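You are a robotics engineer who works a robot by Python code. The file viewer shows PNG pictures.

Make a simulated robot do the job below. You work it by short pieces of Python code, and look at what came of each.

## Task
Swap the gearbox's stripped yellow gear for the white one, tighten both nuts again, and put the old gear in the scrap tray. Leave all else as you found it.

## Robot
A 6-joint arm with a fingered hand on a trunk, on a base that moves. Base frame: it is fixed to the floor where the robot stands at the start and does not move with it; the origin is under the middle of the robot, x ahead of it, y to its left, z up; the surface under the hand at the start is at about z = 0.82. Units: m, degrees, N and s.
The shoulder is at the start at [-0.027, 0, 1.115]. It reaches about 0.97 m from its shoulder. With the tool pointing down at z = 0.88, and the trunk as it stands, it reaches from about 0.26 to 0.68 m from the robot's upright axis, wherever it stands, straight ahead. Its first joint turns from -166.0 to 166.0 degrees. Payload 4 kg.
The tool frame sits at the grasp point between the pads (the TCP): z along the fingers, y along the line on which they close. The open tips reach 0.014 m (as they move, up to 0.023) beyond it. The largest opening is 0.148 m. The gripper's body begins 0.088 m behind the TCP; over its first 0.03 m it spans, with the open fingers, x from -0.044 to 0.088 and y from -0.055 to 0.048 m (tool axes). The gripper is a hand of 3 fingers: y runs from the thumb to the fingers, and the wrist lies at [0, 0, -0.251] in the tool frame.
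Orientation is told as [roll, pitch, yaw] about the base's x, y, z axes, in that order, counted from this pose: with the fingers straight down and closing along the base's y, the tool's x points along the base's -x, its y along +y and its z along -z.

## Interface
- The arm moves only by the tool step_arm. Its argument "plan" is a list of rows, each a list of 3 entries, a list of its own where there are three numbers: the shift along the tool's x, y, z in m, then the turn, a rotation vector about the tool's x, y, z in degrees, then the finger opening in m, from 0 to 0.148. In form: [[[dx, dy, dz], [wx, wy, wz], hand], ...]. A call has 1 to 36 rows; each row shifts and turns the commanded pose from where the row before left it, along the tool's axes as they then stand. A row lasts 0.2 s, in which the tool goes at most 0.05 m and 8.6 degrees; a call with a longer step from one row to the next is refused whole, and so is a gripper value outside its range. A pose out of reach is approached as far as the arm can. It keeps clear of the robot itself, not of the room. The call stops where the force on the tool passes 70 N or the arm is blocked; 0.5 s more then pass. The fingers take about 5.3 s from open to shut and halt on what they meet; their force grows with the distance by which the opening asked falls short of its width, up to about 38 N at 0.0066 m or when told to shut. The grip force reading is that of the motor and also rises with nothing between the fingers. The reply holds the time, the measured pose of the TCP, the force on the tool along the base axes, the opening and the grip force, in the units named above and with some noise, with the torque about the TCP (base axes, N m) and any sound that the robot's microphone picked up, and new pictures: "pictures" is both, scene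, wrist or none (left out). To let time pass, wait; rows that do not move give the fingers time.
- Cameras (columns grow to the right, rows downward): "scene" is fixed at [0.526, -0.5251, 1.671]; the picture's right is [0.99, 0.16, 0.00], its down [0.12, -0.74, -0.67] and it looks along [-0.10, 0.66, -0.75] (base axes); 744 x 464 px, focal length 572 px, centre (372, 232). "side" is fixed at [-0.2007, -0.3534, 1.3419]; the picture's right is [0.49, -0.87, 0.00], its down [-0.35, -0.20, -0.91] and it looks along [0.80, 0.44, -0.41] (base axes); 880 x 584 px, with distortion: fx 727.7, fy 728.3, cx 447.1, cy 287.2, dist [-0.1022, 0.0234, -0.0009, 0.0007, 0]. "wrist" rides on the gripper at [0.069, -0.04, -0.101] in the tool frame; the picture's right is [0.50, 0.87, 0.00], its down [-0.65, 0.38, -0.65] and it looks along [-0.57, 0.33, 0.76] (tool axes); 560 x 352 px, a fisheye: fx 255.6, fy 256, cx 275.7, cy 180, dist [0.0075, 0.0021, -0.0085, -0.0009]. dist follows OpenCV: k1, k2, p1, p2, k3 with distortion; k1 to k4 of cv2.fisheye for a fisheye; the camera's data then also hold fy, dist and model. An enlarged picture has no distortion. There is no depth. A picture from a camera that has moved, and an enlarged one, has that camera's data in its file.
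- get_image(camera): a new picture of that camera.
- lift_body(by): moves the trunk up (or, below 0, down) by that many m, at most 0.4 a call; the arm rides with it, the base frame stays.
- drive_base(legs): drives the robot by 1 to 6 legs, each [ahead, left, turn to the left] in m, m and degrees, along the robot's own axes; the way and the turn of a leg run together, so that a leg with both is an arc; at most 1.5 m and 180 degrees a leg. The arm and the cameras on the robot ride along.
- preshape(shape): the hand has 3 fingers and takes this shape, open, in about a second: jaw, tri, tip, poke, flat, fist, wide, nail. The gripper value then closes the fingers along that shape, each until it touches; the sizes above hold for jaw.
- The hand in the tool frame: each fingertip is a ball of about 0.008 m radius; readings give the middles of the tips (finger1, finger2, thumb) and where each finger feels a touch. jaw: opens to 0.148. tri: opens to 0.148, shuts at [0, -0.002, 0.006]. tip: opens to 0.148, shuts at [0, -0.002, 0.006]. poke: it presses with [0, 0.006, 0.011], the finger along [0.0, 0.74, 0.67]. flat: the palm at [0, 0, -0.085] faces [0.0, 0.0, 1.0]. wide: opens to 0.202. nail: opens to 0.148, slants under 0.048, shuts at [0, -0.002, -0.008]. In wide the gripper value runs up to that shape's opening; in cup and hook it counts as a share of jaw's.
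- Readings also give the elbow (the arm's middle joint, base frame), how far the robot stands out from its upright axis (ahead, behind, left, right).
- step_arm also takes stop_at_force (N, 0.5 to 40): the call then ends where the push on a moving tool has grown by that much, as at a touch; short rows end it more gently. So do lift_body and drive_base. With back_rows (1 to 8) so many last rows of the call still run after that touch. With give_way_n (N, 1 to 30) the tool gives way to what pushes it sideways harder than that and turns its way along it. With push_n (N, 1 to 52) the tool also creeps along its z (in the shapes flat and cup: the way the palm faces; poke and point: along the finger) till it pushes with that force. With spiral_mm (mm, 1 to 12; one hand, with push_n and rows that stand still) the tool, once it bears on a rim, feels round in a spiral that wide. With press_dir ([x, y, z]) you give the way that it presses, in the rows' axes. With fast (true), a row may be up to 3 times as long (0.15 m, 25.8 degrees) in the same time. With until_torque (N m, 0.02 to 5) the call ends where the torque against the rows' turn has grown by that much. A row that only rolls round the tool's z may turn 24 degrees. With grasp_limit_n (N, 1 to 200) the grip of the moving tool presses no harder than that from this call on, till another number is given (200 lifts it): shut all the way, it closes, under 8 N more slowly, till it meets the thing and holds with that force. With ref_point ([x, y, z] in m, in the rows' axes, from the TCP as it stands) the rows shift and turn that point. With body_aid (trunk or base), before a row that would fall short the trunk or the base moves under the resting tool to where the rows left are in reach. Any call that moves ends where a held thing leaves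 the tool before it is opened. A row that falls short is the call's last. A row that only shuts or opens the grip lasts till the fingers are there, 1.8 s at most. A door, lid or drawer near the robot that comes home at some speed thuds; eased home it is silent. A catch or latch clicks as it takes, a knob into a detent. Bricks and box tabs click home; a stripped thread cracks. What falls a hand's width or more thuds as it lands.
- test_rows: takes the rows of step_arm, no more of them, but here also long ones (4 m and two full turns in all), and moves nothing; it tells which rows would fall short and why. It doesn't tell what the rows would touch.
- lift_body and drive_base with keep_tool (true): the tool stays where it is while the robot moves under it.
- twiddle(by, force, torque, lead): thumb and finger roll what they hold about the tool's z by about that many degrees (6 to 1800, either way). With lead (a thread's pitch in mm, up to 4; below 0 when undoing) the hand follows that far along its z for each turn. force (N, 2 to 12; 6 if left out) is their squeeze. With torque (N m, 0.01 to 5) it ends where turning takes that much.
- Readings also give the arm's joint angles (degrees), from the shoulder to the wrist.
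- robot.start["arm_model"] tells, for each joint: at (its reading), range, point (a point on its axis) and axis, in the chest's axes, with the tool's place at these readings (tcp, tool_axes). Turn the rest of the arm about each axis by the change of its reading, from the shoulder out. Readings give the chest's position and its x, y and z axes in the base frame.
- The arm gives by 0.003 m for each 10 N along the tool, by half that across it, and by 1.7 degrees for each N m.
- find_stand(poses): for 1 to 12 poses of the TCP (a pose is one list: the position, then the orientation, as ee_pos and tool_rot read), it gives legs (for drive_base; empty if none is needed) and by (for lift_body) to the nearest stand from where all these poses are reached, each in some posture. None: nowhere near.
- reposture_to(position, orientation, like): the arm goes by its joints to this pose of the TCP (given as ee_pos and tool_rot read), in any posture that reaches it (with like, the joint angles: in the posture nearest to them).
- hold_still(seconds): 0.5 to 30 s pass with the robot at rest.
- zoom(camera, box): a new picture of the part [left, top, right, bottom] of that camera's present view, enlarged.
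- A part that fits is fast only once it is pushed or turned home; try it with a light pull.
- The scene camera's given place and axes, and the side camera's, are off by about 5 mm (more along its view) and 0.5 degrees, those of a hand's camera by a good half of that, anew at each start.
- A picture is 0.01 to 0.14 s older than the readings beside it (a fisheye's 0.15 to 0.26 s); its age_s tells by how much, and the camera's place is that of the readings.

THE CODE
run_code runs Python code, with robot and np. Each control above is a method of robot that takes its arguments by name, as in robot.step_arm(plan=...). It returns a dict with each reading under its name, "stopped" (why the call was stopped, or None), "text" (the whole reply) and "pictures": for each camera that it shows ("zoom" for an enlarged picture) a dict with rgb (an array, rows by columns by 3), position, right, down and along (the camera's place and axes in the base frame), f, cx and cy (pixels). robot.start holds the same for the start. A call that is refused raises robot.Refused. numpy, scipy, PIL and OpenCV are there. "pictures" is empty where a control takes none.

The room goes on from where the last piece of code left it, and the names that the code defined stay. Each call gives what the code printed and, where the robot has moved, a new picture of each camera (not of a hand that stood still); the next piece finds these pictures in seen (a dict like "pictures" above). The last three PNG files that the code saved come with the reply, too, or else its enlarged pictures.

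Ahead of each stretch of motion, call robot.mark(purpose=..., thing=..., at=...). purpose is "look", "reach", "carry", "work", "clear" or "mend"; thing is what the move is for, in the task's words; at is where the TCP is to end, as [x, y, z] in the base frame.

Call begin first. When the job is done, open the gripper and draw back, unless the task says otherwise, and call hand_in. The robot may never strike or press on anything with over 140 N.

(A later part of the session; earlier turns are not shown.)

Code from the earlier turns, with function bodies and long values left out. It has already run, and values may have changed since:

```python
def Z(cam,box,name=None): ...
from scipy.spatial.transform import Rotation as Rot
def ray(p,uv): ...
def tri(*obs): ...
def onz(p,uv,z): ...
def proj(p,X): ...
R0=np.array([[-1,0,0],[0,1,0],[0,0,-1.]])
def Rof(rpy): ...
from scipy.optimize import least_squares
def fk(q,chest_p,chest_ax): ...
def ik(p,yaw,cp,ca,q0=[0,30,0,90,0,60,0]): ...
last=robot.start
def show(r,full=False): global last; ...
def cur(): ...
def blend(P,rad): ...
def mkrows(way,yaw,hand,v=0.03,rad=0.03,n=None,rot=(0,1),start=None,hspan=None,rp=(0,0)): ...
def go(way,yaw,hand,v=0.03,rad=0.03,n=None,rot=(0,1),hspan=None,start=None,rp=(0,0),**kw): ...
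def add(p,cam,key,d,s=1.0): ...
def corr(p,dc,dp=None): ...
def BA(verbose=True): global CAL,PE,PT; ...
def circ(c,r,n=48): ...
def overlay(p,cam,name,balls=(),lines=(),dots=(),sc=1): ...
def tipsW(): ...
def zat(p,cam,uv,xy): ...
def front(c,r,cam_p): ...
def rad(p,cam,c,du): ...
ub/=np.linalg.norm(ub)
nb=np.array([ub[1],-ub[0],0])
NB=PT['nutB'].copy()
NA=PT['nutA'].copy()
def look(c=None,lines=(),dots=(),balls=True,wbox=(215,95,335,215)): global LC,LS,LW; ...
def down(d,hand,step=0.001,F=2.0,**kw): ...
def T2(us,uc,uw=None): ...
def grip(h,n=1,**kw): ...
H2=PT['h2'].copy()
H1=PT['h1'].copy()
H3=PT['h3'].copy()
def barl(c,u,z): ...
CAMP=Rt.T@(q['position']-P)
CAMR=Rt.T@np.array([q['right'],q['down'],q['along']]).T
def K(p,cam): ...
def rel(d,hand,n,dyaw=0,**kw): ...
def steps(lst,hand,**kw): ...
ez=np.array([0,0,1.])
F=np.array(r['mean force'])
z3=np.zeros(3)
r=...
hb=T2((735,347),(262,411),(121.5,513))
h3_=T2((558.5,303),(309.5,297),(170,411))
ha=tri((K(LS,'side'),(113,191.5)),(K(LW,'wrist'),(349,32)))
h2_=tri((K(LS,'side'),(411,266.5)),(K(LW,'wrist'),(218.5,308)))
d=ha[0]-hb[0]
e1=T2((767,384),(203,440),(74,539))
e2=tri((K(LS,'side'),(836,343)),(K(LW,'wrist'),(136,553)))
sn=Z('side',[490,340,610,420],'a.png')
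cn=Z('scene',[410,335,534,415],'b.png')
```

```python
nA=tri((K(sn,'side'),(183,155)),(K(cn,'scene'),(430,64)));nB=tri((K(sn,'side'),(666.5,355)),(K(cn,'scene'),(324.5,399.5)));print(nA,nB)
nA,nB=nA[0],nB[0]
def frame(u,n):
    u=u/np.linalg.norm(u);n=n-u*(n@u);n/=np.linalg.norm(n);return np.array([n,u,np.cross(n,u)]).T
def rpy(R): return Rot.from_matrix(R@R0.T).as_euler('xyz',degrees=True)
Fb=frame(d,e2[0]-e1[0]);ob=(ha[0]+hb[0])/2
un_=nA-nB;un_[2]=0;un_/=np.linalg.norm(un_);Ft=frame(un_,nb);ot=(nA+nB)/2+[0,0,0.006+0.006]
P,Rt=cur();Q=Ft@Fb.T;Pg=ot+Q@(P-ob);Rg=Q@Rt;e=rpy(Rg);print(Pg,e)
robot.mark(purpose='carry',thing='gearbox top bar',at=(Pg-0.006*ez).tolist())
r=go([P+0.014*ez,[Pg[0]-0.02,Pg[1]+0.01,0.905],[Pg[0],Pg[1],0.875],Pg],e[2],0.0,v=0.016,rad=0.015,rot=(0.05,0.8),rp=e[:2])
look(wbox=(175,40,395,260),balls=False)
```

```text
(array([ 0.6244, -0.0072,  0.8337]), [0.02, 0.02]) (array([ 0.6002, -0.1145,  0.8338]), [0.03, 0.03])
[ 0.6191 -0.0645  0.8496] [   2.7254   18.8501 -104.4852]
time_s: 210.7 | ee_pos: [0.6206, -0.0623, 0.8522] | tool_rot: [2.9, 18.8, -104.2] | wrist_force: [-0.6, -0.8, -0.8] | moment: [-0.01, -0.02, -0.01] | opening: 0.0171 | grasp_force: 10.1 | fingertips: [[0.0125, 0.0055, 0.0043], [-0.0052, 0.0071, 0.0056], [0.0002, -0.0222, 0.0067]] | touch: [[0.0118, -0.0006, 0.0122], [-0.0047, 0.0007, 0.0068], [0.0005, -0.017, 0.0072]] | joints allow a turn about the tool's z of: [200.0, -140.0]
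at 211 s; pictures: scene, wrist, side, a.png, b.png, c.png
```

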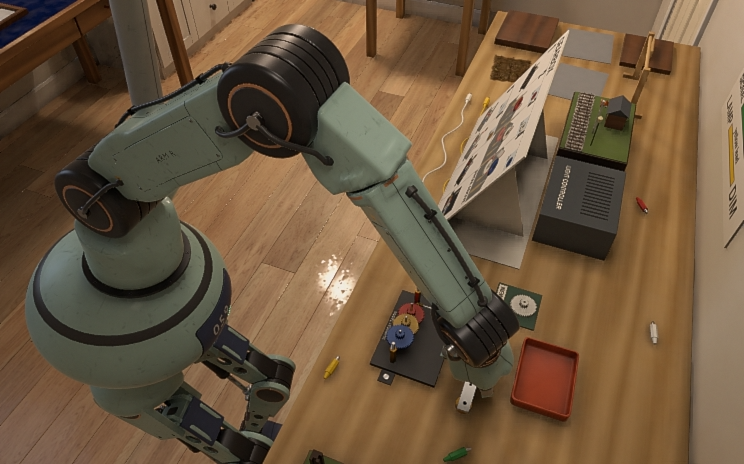

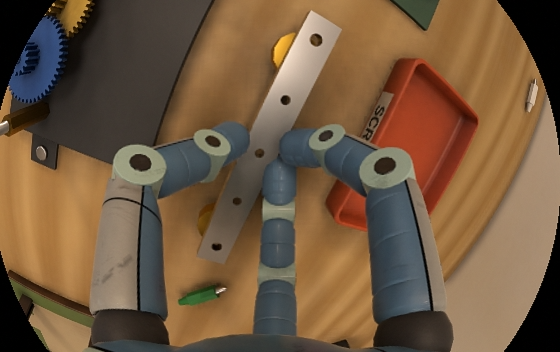

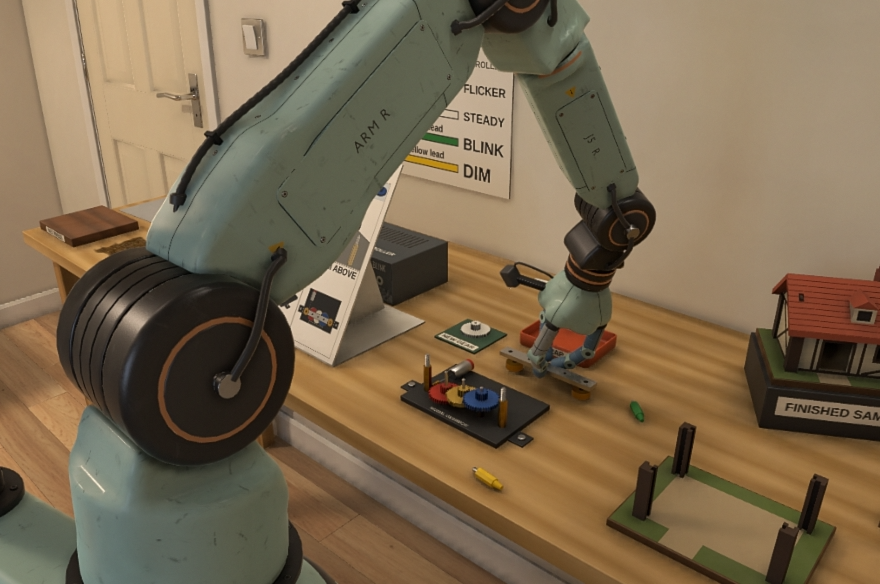

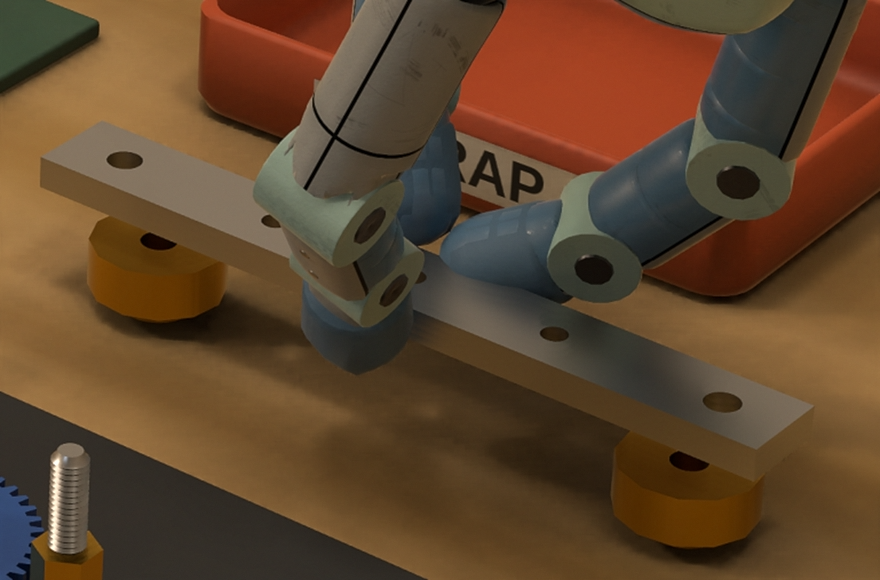

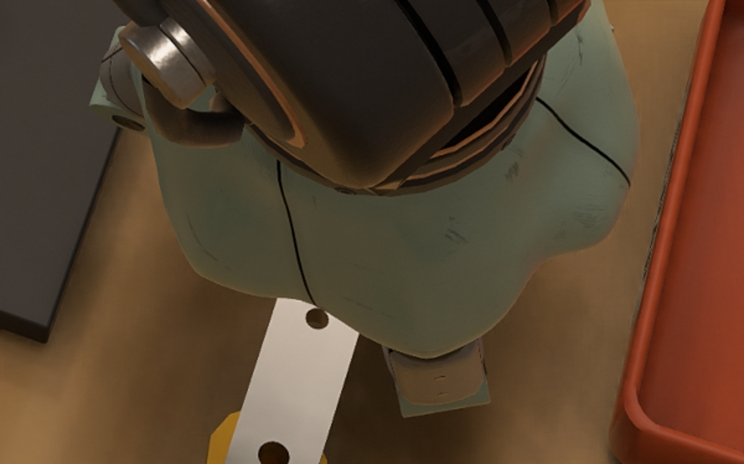

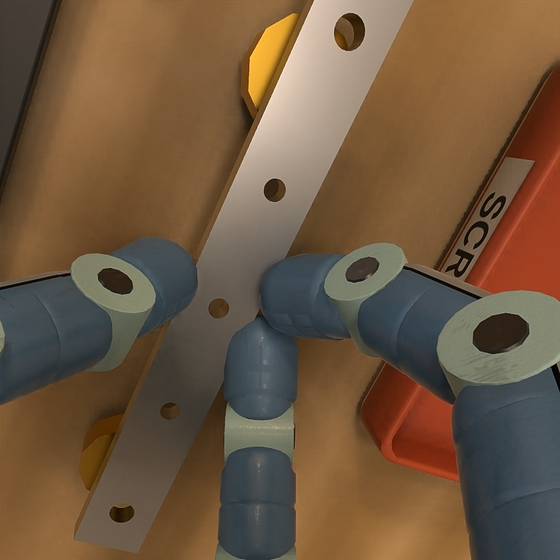

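```python
hb=T2((722.5,402),(273.5,454),(121.5,513));ha=tri((K(LS,'side'),(124.5,160)),(K(LW,'wrist'),(349,32)));print(hb,ha)
ob=(ha[0]+hb[0])/2;dd=(nA+nB)/2+[0,0,0.006]-ob;print(dd)
r=rel([dd[0],dd[1],dd[2]+0.003],0.0,3)
r=down(0.007,0.0,F=1.8)
look(wbox=(175,40,395,260),balls=False)
```

```text
(array([ 0.6002, -0.1193,  0.847 ]), [0.42, 0.26, 0.37]) (array([0.6278, 0.0019, 0.8461]), [0.39, 0.39])
[-0.0017 -0.0022 -0.0068]
time_s: 211.6 | ee_pos: [0.6196, -0.0667, 0.8465] | tool_rot: [2.9, 18.8, -104.2] | wrist_force: [0.6, 0.4, -1.3] | moment: [0.01, -0.01, -0.04] | opening: 0.0171 | grasp_force: 10.0 | fingertips: [[0.0125, 0.0055, 0.0043], [-0.0052, 0.0071, 0.0056], [0.0002, -0.0222, 0.0067]] | touch: [[0.0125, 0.0, 0.012], [-0.0049, 0.002, 0.0054], [-0.0001, -0.0177, 0.0068]] | joints allow a turn about the tool's z of: [200.0, -140.0]
time_s: 213.1 | ee_pos: [0.618, -0.0658, 0.8437] | tool_rot: [2.9, 18.8, -104.2] | wrist_force: [-0.1, -0.7, -0.5] | moment: [-0.01, 0.02, 0.07] | opening: 0.0171 | grasp_force: 9.6 | fingertips: [[0.0125, 0.0055, 0.0043], [-0.004, 0.0062, 0.0059], [0.0002, -0.0222, 0.0067]] | touch: [[0.0123, 0.0006, 0.0118], [-0.0051, 0.0008, 0.0061], [-0.0007, -0.0169, 0.0057]] | joints allow a turn about the tool's z of: [200.0, -140.0] | stopped in row 5: the force on the tool changed by as much as was asked; the commanded pose now lies on the row's line, as far along as the tool got
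at 213 s; pictures: scene, wrist, side, a.png, b.png, c.png
```

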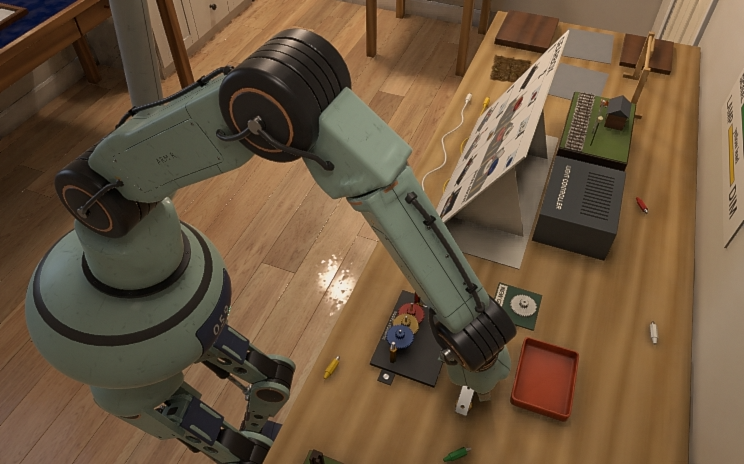

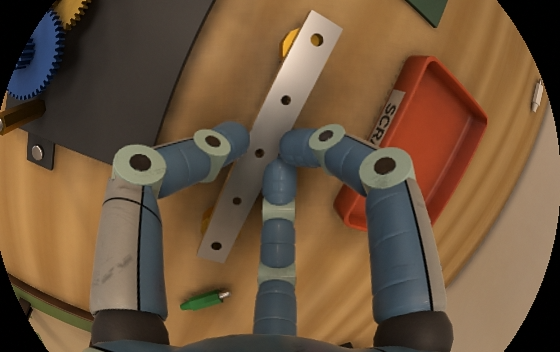

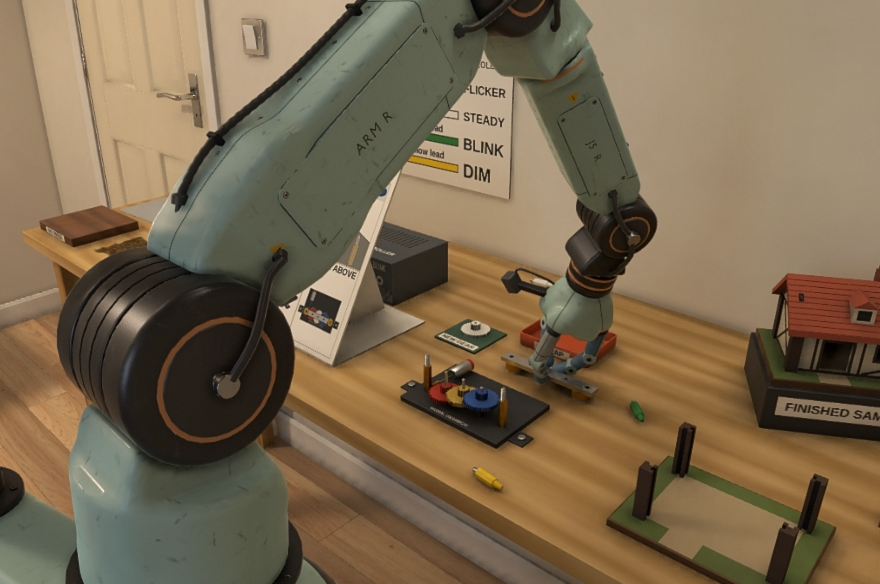

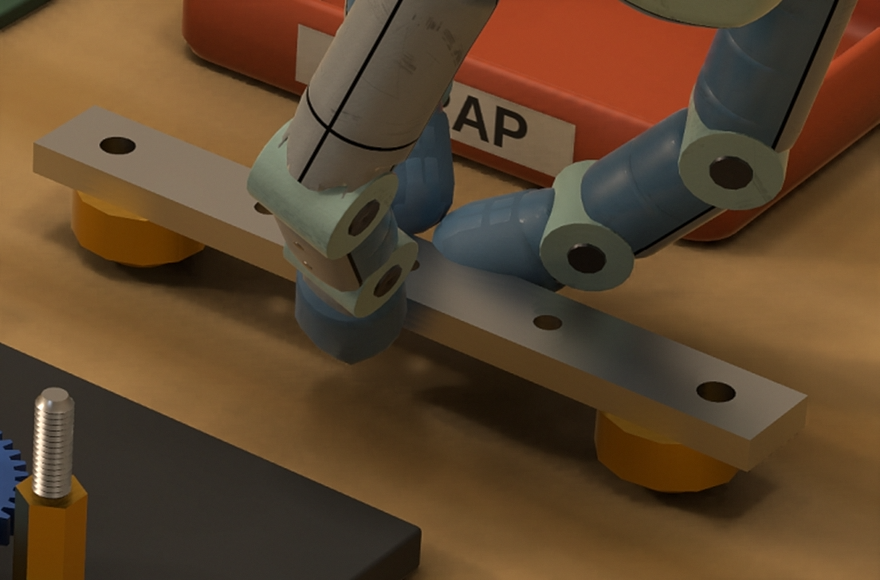

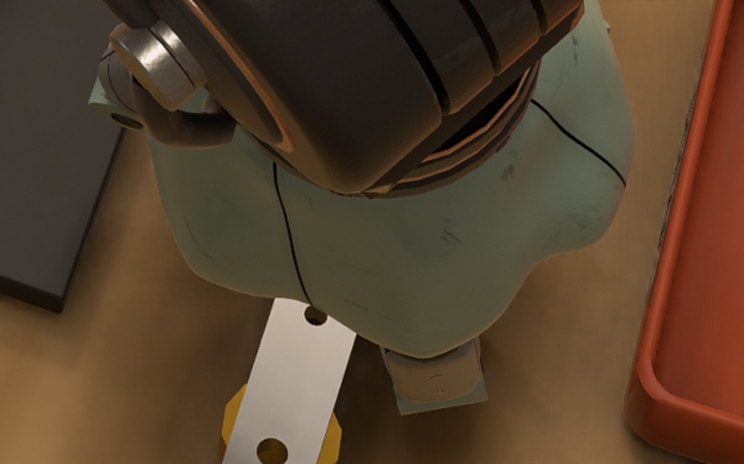

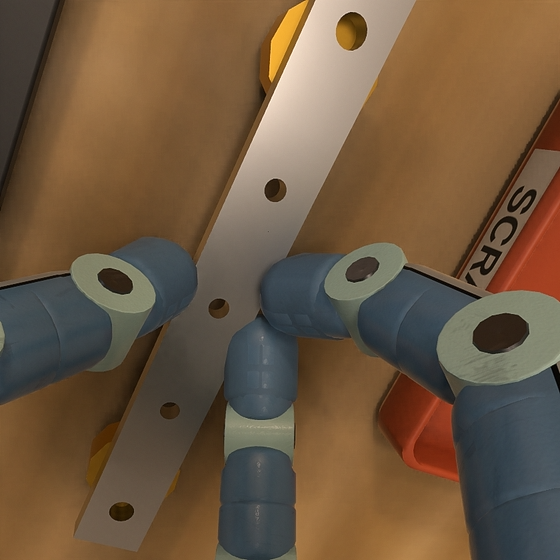

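```python
sg=Z('side',[415,350,525,423],'d.png');cg=Z('scene',[362,295,452,351],'e.png')
P,_=cur()
robot.mark(purpose='clear',thing='gearbox top bar',at=P.tolist())
r=grip(0.033)
robot.mark(purpose='reach',thing='blue gear',at=[H3[0],H3[1],0.8695])
r=go([P+0.06*ez-0.004*nb,[H3[0],H3[1],0.925],[H3[0],H3[1],0.884]],-103.5,0.023,v=0.025,rad=0.025,rot=(0.1,0.75),hspan=(0.25,0.033))
look(wbox=(205,90,345,230),dots=[H1,H2,H3])
```

```text
time_s: 214.4 | ee_pos: [0.618, -0.0658, 0.8438] | tool_rot: [2.9, 18.8, -104.2] | wrist_force: [-0.4, 0.5, -0.3] | mean force: [0.2, -0.1, -0.03] | moment: [0.02, 0.01, 0.0] | opening: 0.0337 | grasp_force: 0.0 | fingertips: [[0.0215, 0.0113, 0.0049], [-0.0207, 0.0133, 0.0064], [0.0001, -0.0247, 0.0063]] | joints allow a turn about the tool's z of: [200.0, -140.0]
time_s: 217.4 | ee_pos: [0.4883, -0.0221, 0.8847] | tool_rot: [-0.1, 0.1, -103.2] | wrist_force: [-0.5, -0.3, 0.2] | moment: [0.05, 0.0, -0.02] | opening: 0.0229 | grasp_force: 0.0 | fingertips: [[0.0167, 0.0095, 0.0059], [-0.0173, 0.0088, 0.0058], [0.0, -0.0198, 0.0063]] | joints allow a turn about the tool's z of: [160.0, -180.0]
at 217 s; pictures: scene, wrist, side, a.png, b.png, c.png
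```

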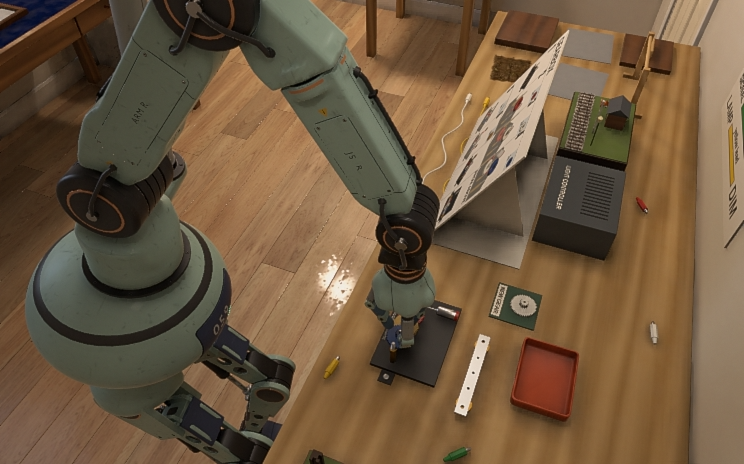

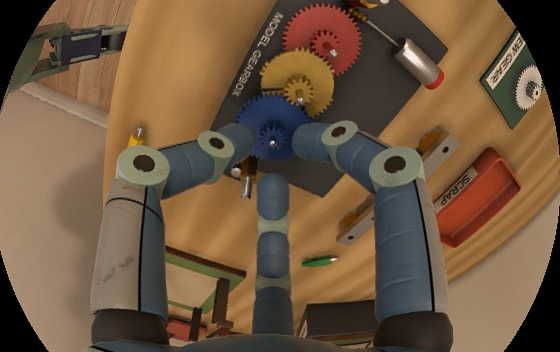

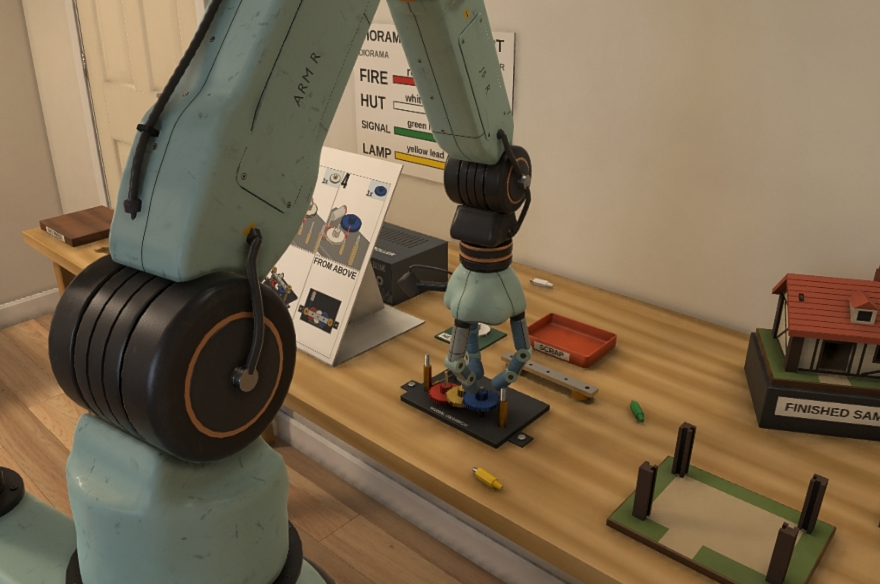

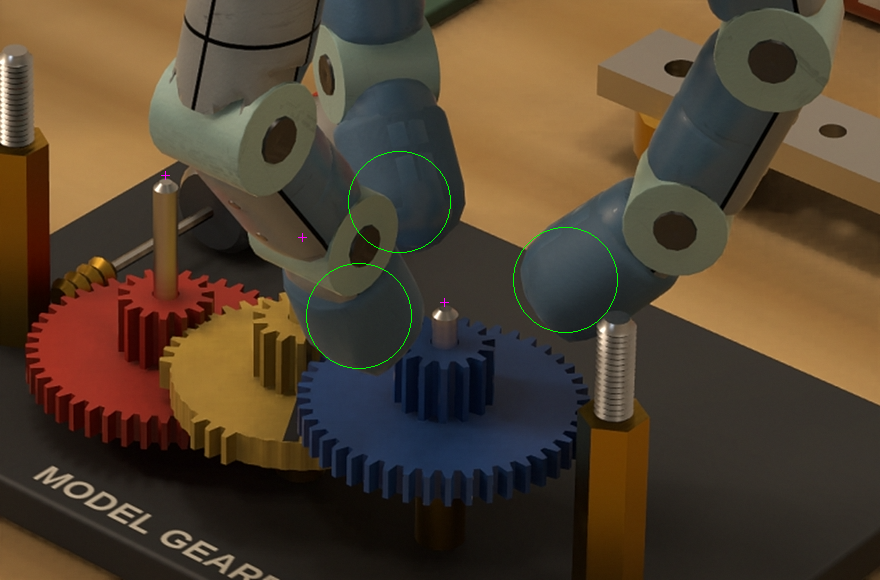

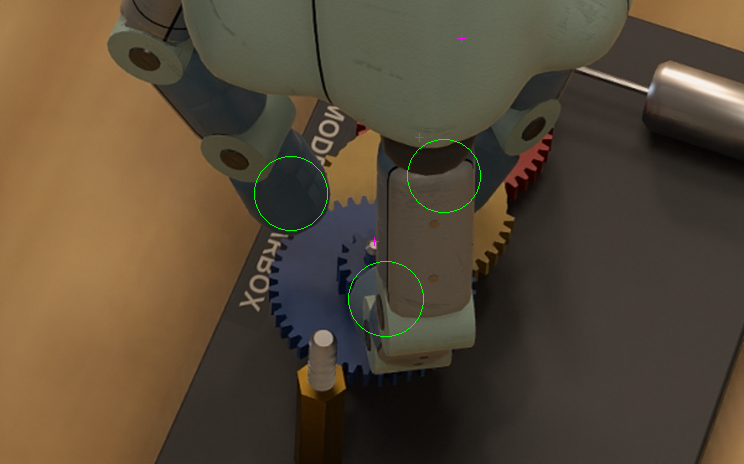

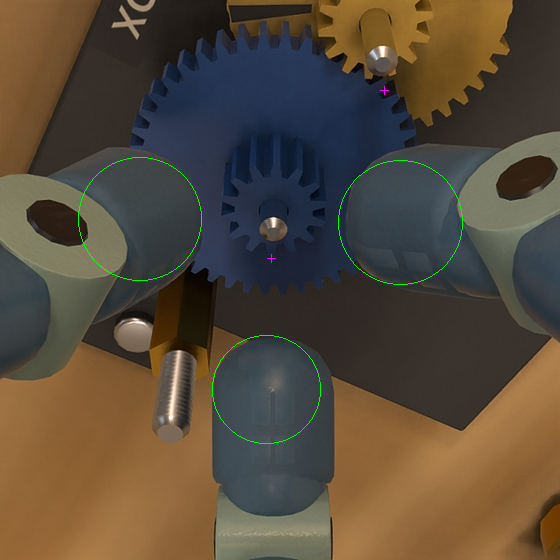

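```python
print(zat(LS,'side',(445,308.5),H3),zat(LS,'side',(165.5,181.5),H1),zat(LS,'side',(618,320),NB),zat(LS,'side',(15,50),NA),T2((618,320),(323.5,339)))
LM={'S1':np.r_[H1[:2],0.8709],'S2':np.r_[H2[:2],0.8709],'S3':np.r_[H3[:2],0.8709],'SA':np.r_[NA[:2],0.8829],'SB':np.r_[NB[:2],0.8829]}
for k in ('screw','pBR','pBL','pFR','pFL','white','m1','m2','m3','m4'): LM[k]=PT[k]
def pnp(*groups,setit=True):
    P,Rt=groups[0][0]['tool']
    def f(x):
        res=[]
        for p,d in groups:
            q=dict(p);q['tool']=(P+x[:3],Rot.from_rotvec(x[3:]).as_matrix()@Rt);q=K(q,'wrist')
            for k,uv in d.items(): res+=list((proj(q,LM[k])-uv)/(1.0 if k[0]=='S' else 2.5))
        return np.r_[res,x[:3]/0.0015,x[3:]/0.003]
    s=least_squares(f,np.zeros(6),x_scale=0.001)
    Pn=P+s.x[:3];Rn=Rot.from_rotvec(s.x[3:]).as_matrix()@Rt
    print('true',Pn,rpy(Rn),'d mm',s.x[:3]*1000,'sd',1000*np.sqrt(np.diag(np.linalg.inv(s.jac.T@s.jac)))[:3],'res',s.fun[:-6].round(1))
    if setit:
        last['ee_pos']=Pn.tolist();last['tool_rot']=rpy(Rn).tolist()
        for p,d in groups: p['tool']=(Pn,Rn)
    return Pn,Rn
print('cam-derived',LW['position']-LW['tool'][1]@np.array([0.069,-0.04,-0.1015]))
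pnp((LW,{'S3':(273.5,229.5),'S2':(382.5,61),'SB':(171,433),'screw':(134,333),'pBR':(463,431)}))
overlay(LS,'side','a.png',tipsW());overlay(LC,'scene','b.png',tipsW())
wg=Z('wrist',[230,0,400,170],'c.png');wg['tool']=cur()
```

```text
0.8708175217380699 0.8708648696784211 0.882279042752167 0.8828070383544805 (array([ 0.4812, -0.055 ,  0.8824]), [0.11, 0.11])
cam-derived [ 0.4885 -0.0231  0.8865]
true [ 0.4887 -0.0241  0.8876] [  -0.0768    0.0835 -103.4348] d mm [ 0.4013 -2.0441  2.942 ] sd [0.1131 0.2216 0.3767] res [-0.3  1.2  1.1 -0.2 -0.9 -1.  -0.   1.2 -0.5 -0.4]
at 217 s; pictures: a.png, b.png, c.png
```

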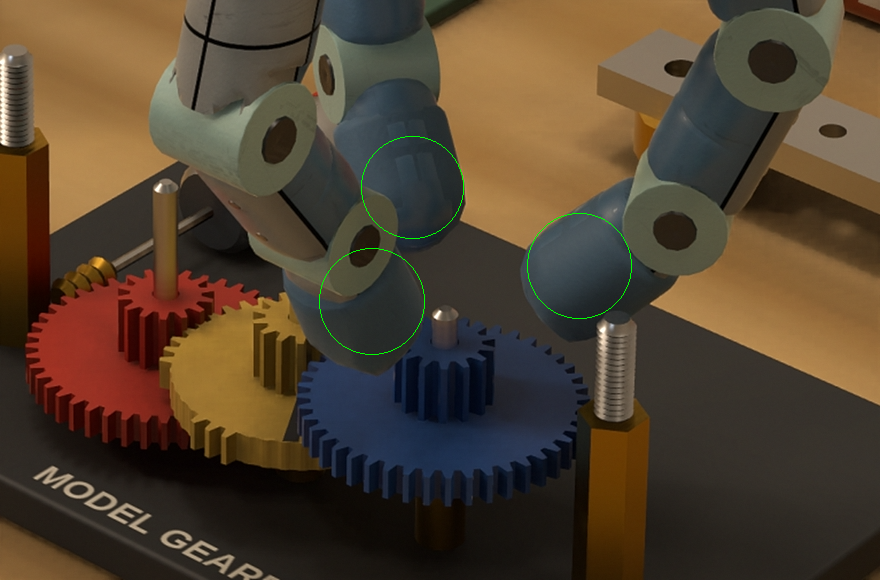

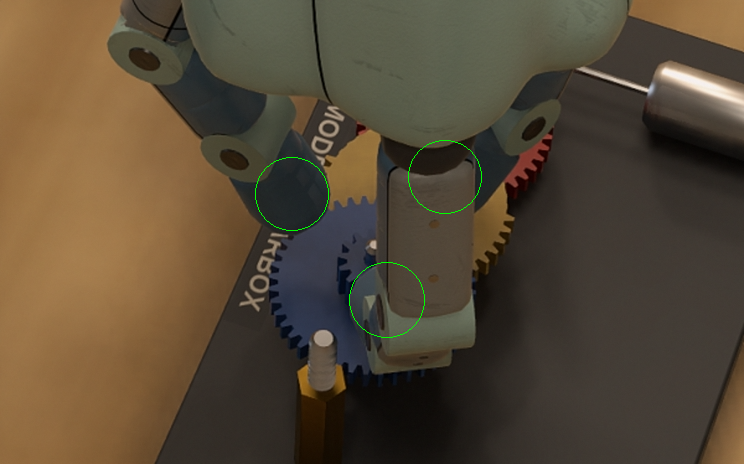

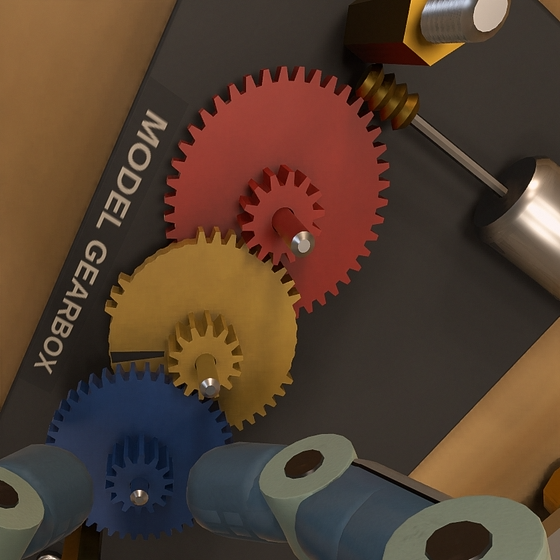

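```python
LM['SA'][2]=LM['SB'][2]=0.8825
pnp((wg,{'S3':(139.5,496.5),'S2':(209.5,388),'S1':(302,243),'SA':(490,14)}),setit=False)
print(wg['position'],LW['position'],wg['age_s'])
import time
r=show(robot.hold_still(seconds=0.5))
look(wbox=(205,90,345,230),dots=[LM['S2'],LM['S3'],LM['SB']])
print(LW['position'])
```

```text
true [ 0.4887 -0.0237  0.8888] [   0.0153   -0.0229 -103.186 ] d mm [-0.0438  0.4396  1.1201] sd [0.1672 0.0923 0.2698] res [-0.8  0.5  0.9 -0.3  2.   1.5 -1.6 -1.2]
[0.4654 0.053  0.9882] [0.4654 0.053  0.9882] 0.251
time_s: 217.9 | ee_pos: [0.4882, -0.0222, 0.8851] | tool_rot: [-0.2, 0.1, -103.5] | wrist_force: [-0.1, -0.4, -0.5] | mean force: [0.44, 0.05, 0.08] | moment: [-0.02, -0.02, 0.02] | opening: 0.0229 | grasp_force: 0.0 | fingertips: [[0.0167, 0.0095, 0.0059], [-0.0173, 0.0088, 0.0058], [0.0, -0.0198, 0.0063]]
[0.4653 0.0529 0.9885]
at 218 s; pictures: scene, wrist, side, a.png, b.png, c.png
```

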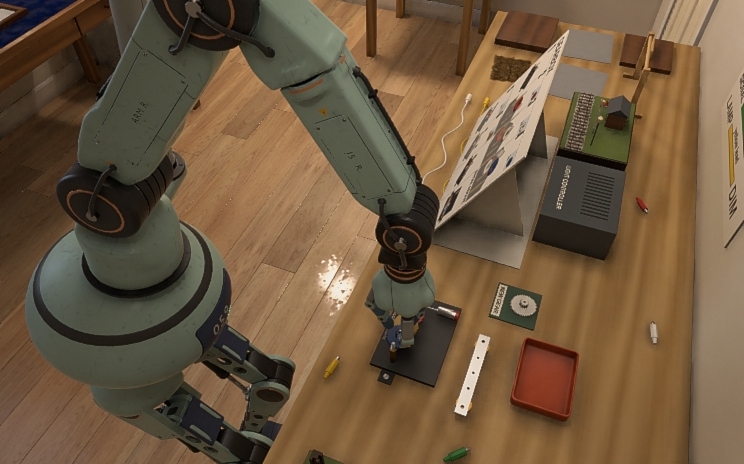

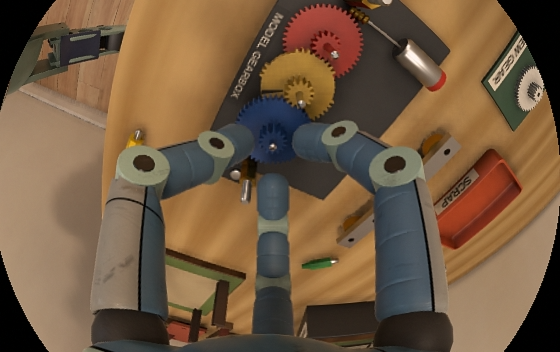

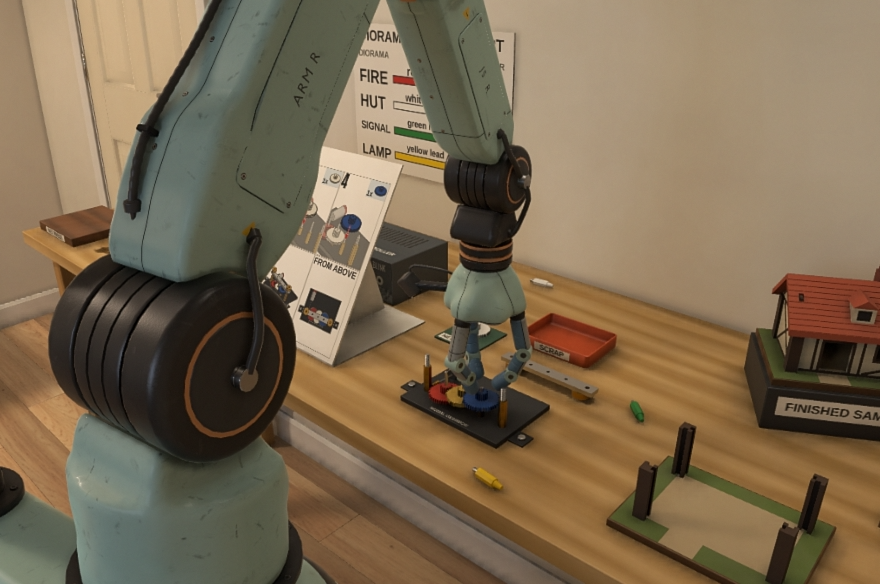

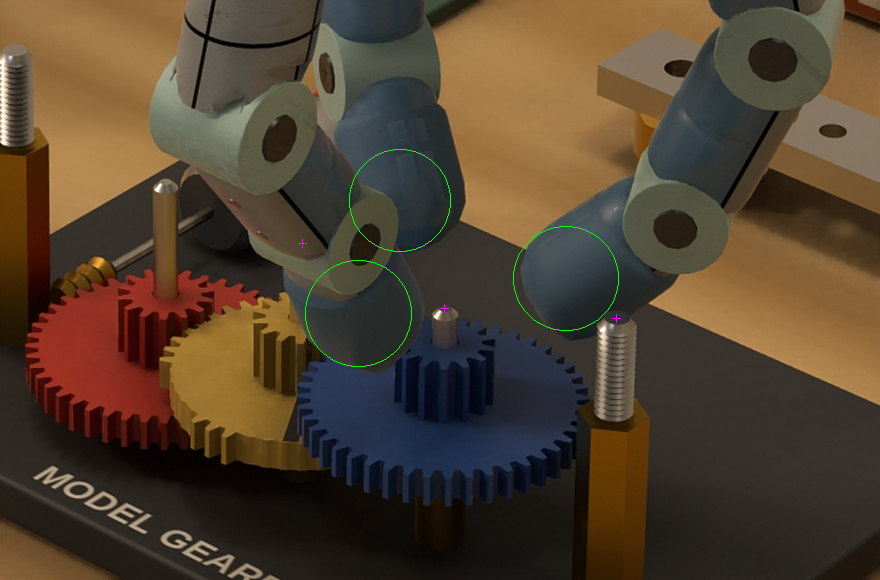

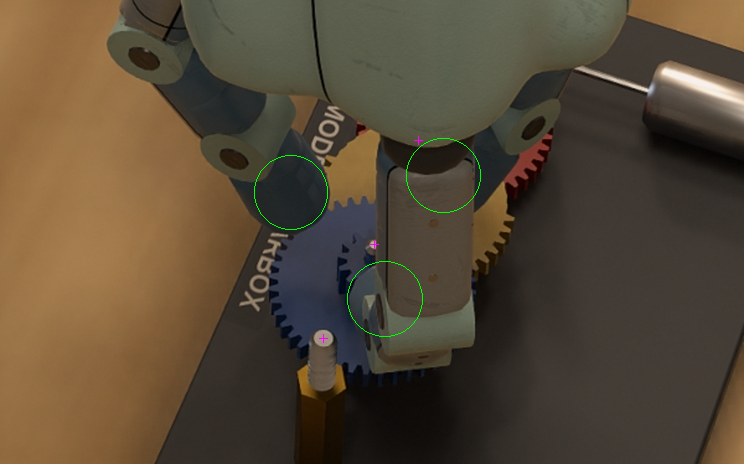

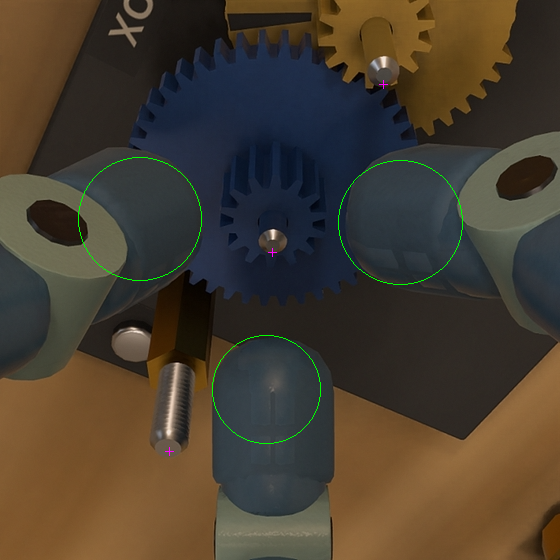

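```python
caps=[(LS,'side','t',0,-1,(279,139)),(LS,'side','t',1,-1,(366,244)),(LS,'side','2',0,1,(772.5,59.5)),(LS,'side','2',1,1,(675.5,228.5)),(LS,'side','1',0,-1,(326,73)),
(LC,'scene','t',0,-1,(144,57)),(LC,'scene','t',1,-1,(234,159)),(LC,'scene','1',0,1,(534,127.5)),(LC,'scene','2',0,1,(381,315)),
(LW,'wrist','t',1,1,(57,222)),(LW,'wrist','1',1,-1,(526,178))]
lm={'S3':(272.5,240.5),'S2':(384,71.5),'SB':(168.5,448),'screw':(131,343),'pBR':(465,440)}
P,Rt=cur();CP0,CR0=CAMP.copy(),CAMR.copy()
def f(x):
    Pn=P+x[:3];Rn=Rot.from_rotvec(x[3:6]).as_matrix()@Rt;g=x[12:]
    Rc=Rn@Rot.from_rotvec(x[9:12]).as_matrix()@CR0;qw=dict(LW);qw.update(position=Pn+Rn@(CP0+x[6:9]),right=Rc[:,0],down=Rc[:,1],along=Rc[:,2])
    res=[]
    for p,cam,fi,j,sd,uv in caps:
        az=np.radians({'t':-90,'1':30,'2':150}[fi]);o=0 if fi=='t' else 4
        v=np.array([np.cos(az),np.sin(az),0])*g[o+2*j]+np.array([-np.sin(az),np.cos(az),0])*sd*g[8+j]+np.array([0,0,g[o+2*j+1]])
        res+=list((proj(qw if cam=='wrist' else K(p,cam),Pn+Rn@v)-uv)/1.5)
    for k,uv in lm.items(): res+=list((proj(qw,LM[k])-uv)/(1 if k[0]=='S' else 2.5))
    return np.r_[res,x[:3]/0.001,x[3:6]/0.003,x[6:9]/0.003,x[9:12]/0.002]
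s=least_squares(f,np.r_[np.zeros(12),[0.05,-0.04,0.03,-0.015,0.05,-0.04,0.035,-0.01,0.009,0.0084]],x_scale=0.001)
print(s.x[:12]*1000,s.x[12:],s.fun.round(1))
```

```text
[  3.931   -3.97    -0.0496 -75.8488  23.3465  18.9522  -1.3532  -2.3327
   2.1657  -0.7517  18.5145   8.0567] [ 0.0546 -0.0393  0.0339 -0.0132  0.0389 -0.021   0.0338 -0.0051  0.0077
  0.0088] [ -3.5   0.3   8.2   2.2 -33.9  50.1   9.2   1.6   8.7 -42.6   3.7  -0.1
  -0.2   5.7  17.1 -18.1  11.1   3.4  -5.9   4.2  -5.    4.4   1.7   1.2
   9.4   0.5  -4.7  -6.9   2.3  -6.9   2.1  -4.3   3.9  -4.   -0.  -25.3
   7.8   6.3  -0.5  -0.8   0.7  -0.4   9.3   4. ]
at 218 s; pictures: none, as the robot has not moved
```

```python
caps[4]=(LS,'side','1',1,-1,(326,73));caps[7]=(LC,'scene','1',1,1,(534,127.5))
s=least_squares(f,np.r_[np.zeros(12),[0.05,-0.04,0.03,-0.015,0.05,-0.04,0.035,-0.01,0.009,0.0084]],x_scale=0.001)
print(s.x[:12]*1000,s.x[12:],s.fun.round(1))
CPn=CP0+s.x[6:9];CRn=Rot.from_rotvec(s.x[9:12]).as_matrix()@CR0
print(CPn)
for cp,cr in ((CP0,CR0),(CPn,CRn)):
    q=dict(LW);q.update(position=cp,right=cr[:,0],down=cr[:,1],along=cr[:,2])
    print([proj(q,[0,0,z]).round(1) for z in (0,0.003,0.006)],[proj(q,t).round(0) for t in last['fingertips']])
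```

```text
[ 0.66   -1.1992 -0.1292 -0.8361 -2.0705 -0.7594 -0.8143  0.1712  1.1394
 -1.0238 -0.8772  0.8058] [ 0.051  -0.0413  0.0304 -0.0144  0.0489 -0.0405  0.0355 -0.0098  0.0089
  0.0084] [-0.6 -0.4 -0.2 -0.5  0.8  0.7  0.7 -0.4  0.6 -0.6  0.2  0.8  0.3  0.1
 -1.   0.7 -0.2 -1.4  0.  -0.5 -0.3 -0.7 -0.2  3.   0.8 -0.6 -0.6 -1.6
  0.4  1.2 -0.2 -0.2  0.7 -1.2 -0.1 -0.3 -0.7 -0.3 -0.3  0.1  0.4 -0.5
 -0.4  0.4]
[ 0.066  -0.0368 -0.0986]
[array([272.2, 309.9]), array([272.4, 296.2]), array([272.6, 283. ])] [array([400., 223.]), array([266., 390.]), array([140., 219.])]
[array([274.2, 309.2]), array([274.4, 295.3]), array([274.6, 282. ])] [array([404., 221.]), array([268., 390.]), array([140., 218.])]
at 218 s; pictures: none, as the robot has not moved
```

```python
CAMP,CAMR=CPn,CRn
Pt=P+s.x[:3]
robot.mark(purpose='reach',thing='blue gear',at=[H3[0],H3[1],0.8693])
dxy=np.r_[(H3-Pt)[:2],0]
r=steps([(dxy/2-0.004*ez,z3),(dxy/2-0.004*ez,z3),(-0.003*ez,z3),(-0.002*ez,z3)]+[(-0.0008*ez,z3)]*7,0.023,stop_at_force=2.0)
look(wbox=(205,90,345,230),dots=[LM['S2'],LM['S3'],LM['SB']])
```

```text
time_s: 220.6 | ee_pos: [0.4879, -0.0209, 0.8688] | tool_rot: [-0.2, 0.1, -103.5] | wrist_force: [-1.4, 0.8, 0.6] | moment: [0.02, -0.01, 0.0] | opening: 0.0239 | grasp_force: 0.0 | fingertips: [[0.0164, 0.0095, 0.005], [-0.0173, 0.0101, 0.006], [0.0, -0.0198, 0.0063]] | joints allow a turn about the tool's z of: [160.0, -180.0] | stopped in row 11: the force on the tool changed by as much as was asked; the commanded pose now lies on the row's line, as far along as the tool got
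at 221 s; pictures: scene, wrist, side, a.png, b.png, c.png
```

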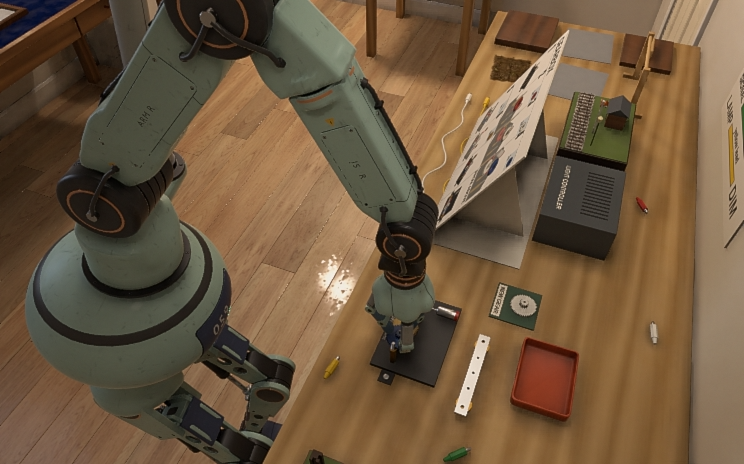

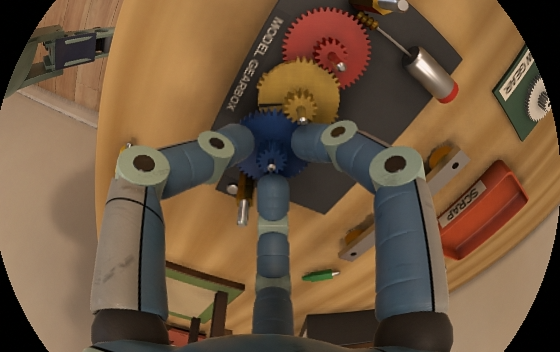

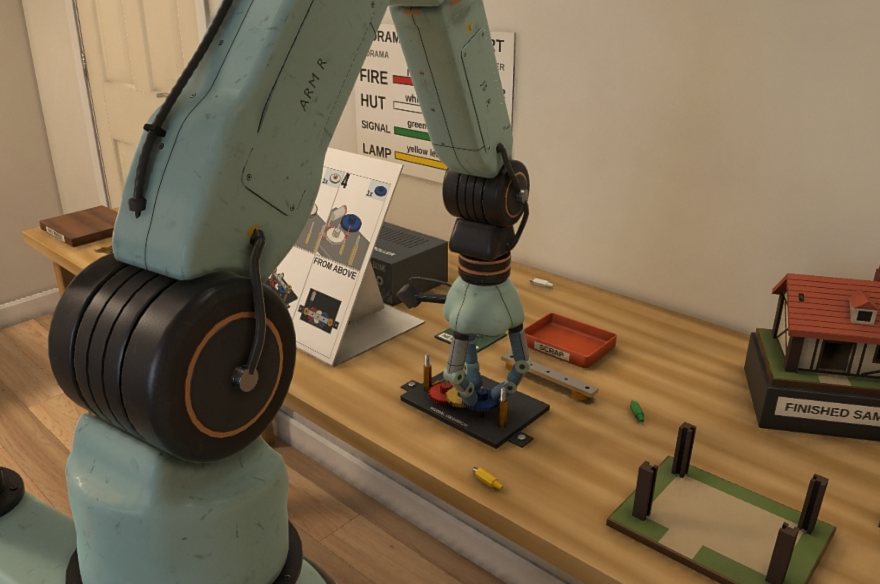

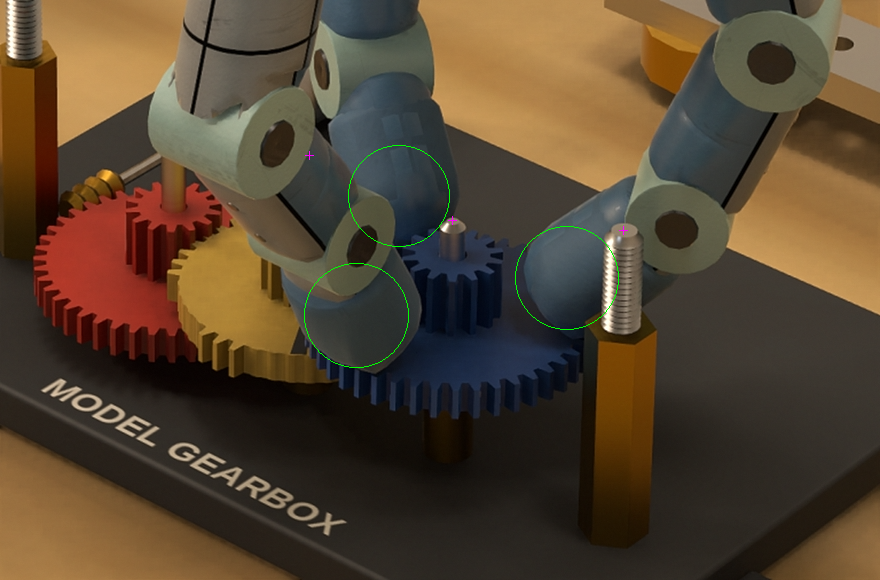

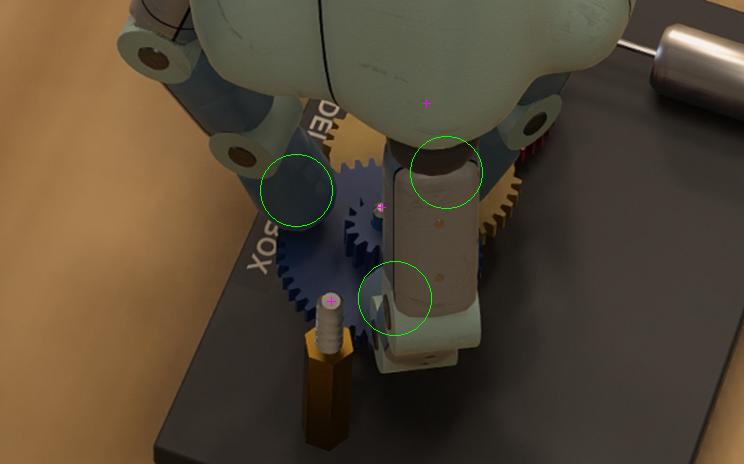

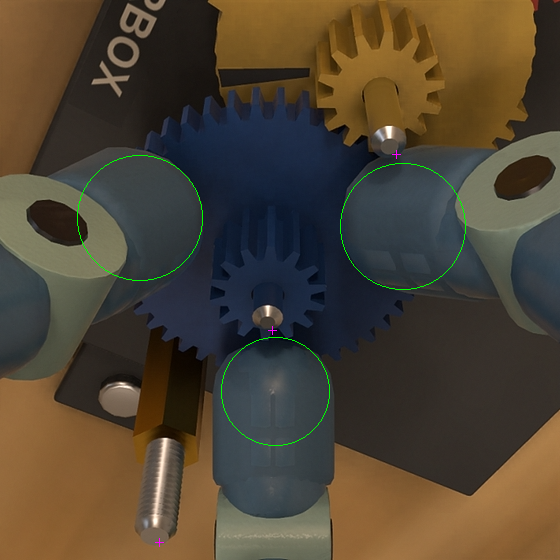

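```python
pnp((LW,{'S3':(268,321),'S2':(389,145),'SB':(154,535),'screw':(120,395),'pBR':(472,496)}))
blueW0=LW
r=grip(0.0,3,grasp_limit_n=6)
look(wbox=(205,90,345,230),balls=False)
```

```text
true [ 0.4889 -0.0214  0.8696] [  -0.1677   -0.0267 -103.4923] d mm [ 0.9679 -0.5187  0.8231] sd [0.0989 0.232  0.3148] res [-1.2  0.7  0.7 -0.4  0.4 -0.8  0.5  2.4 -0.4 -0.1]
time_s: 222.1 | ee_pos: [0.4879, -0.0209, 0.8688] | tool_rot: [-0.2, 0.1, -103.5] | wrist_force: [-1.4, 0.3, 0.0] | mean force: [-0.1, -0.18, 0.83] | moment: [0.0, 0.03, -0.03] | opening: 0.0085 | grasp_force: 5.8 | fingertips: [[0.0098, 0.0047, 0.0064], [-0.0112, 0.0058, 0.0067], [0.0001, -0.0122, 0.0055]] | touch: [[0.0049, 0.0034, 0.0066], [-0.0059, 0.0043, 0.006], [-0.0011, -0.0069, 0.0059]] | joints allow a turn about the tool's z of: [160.0, -180.0]
at 222 s; pictures: scene, wrist, side, a.png, b.png, c.png
```

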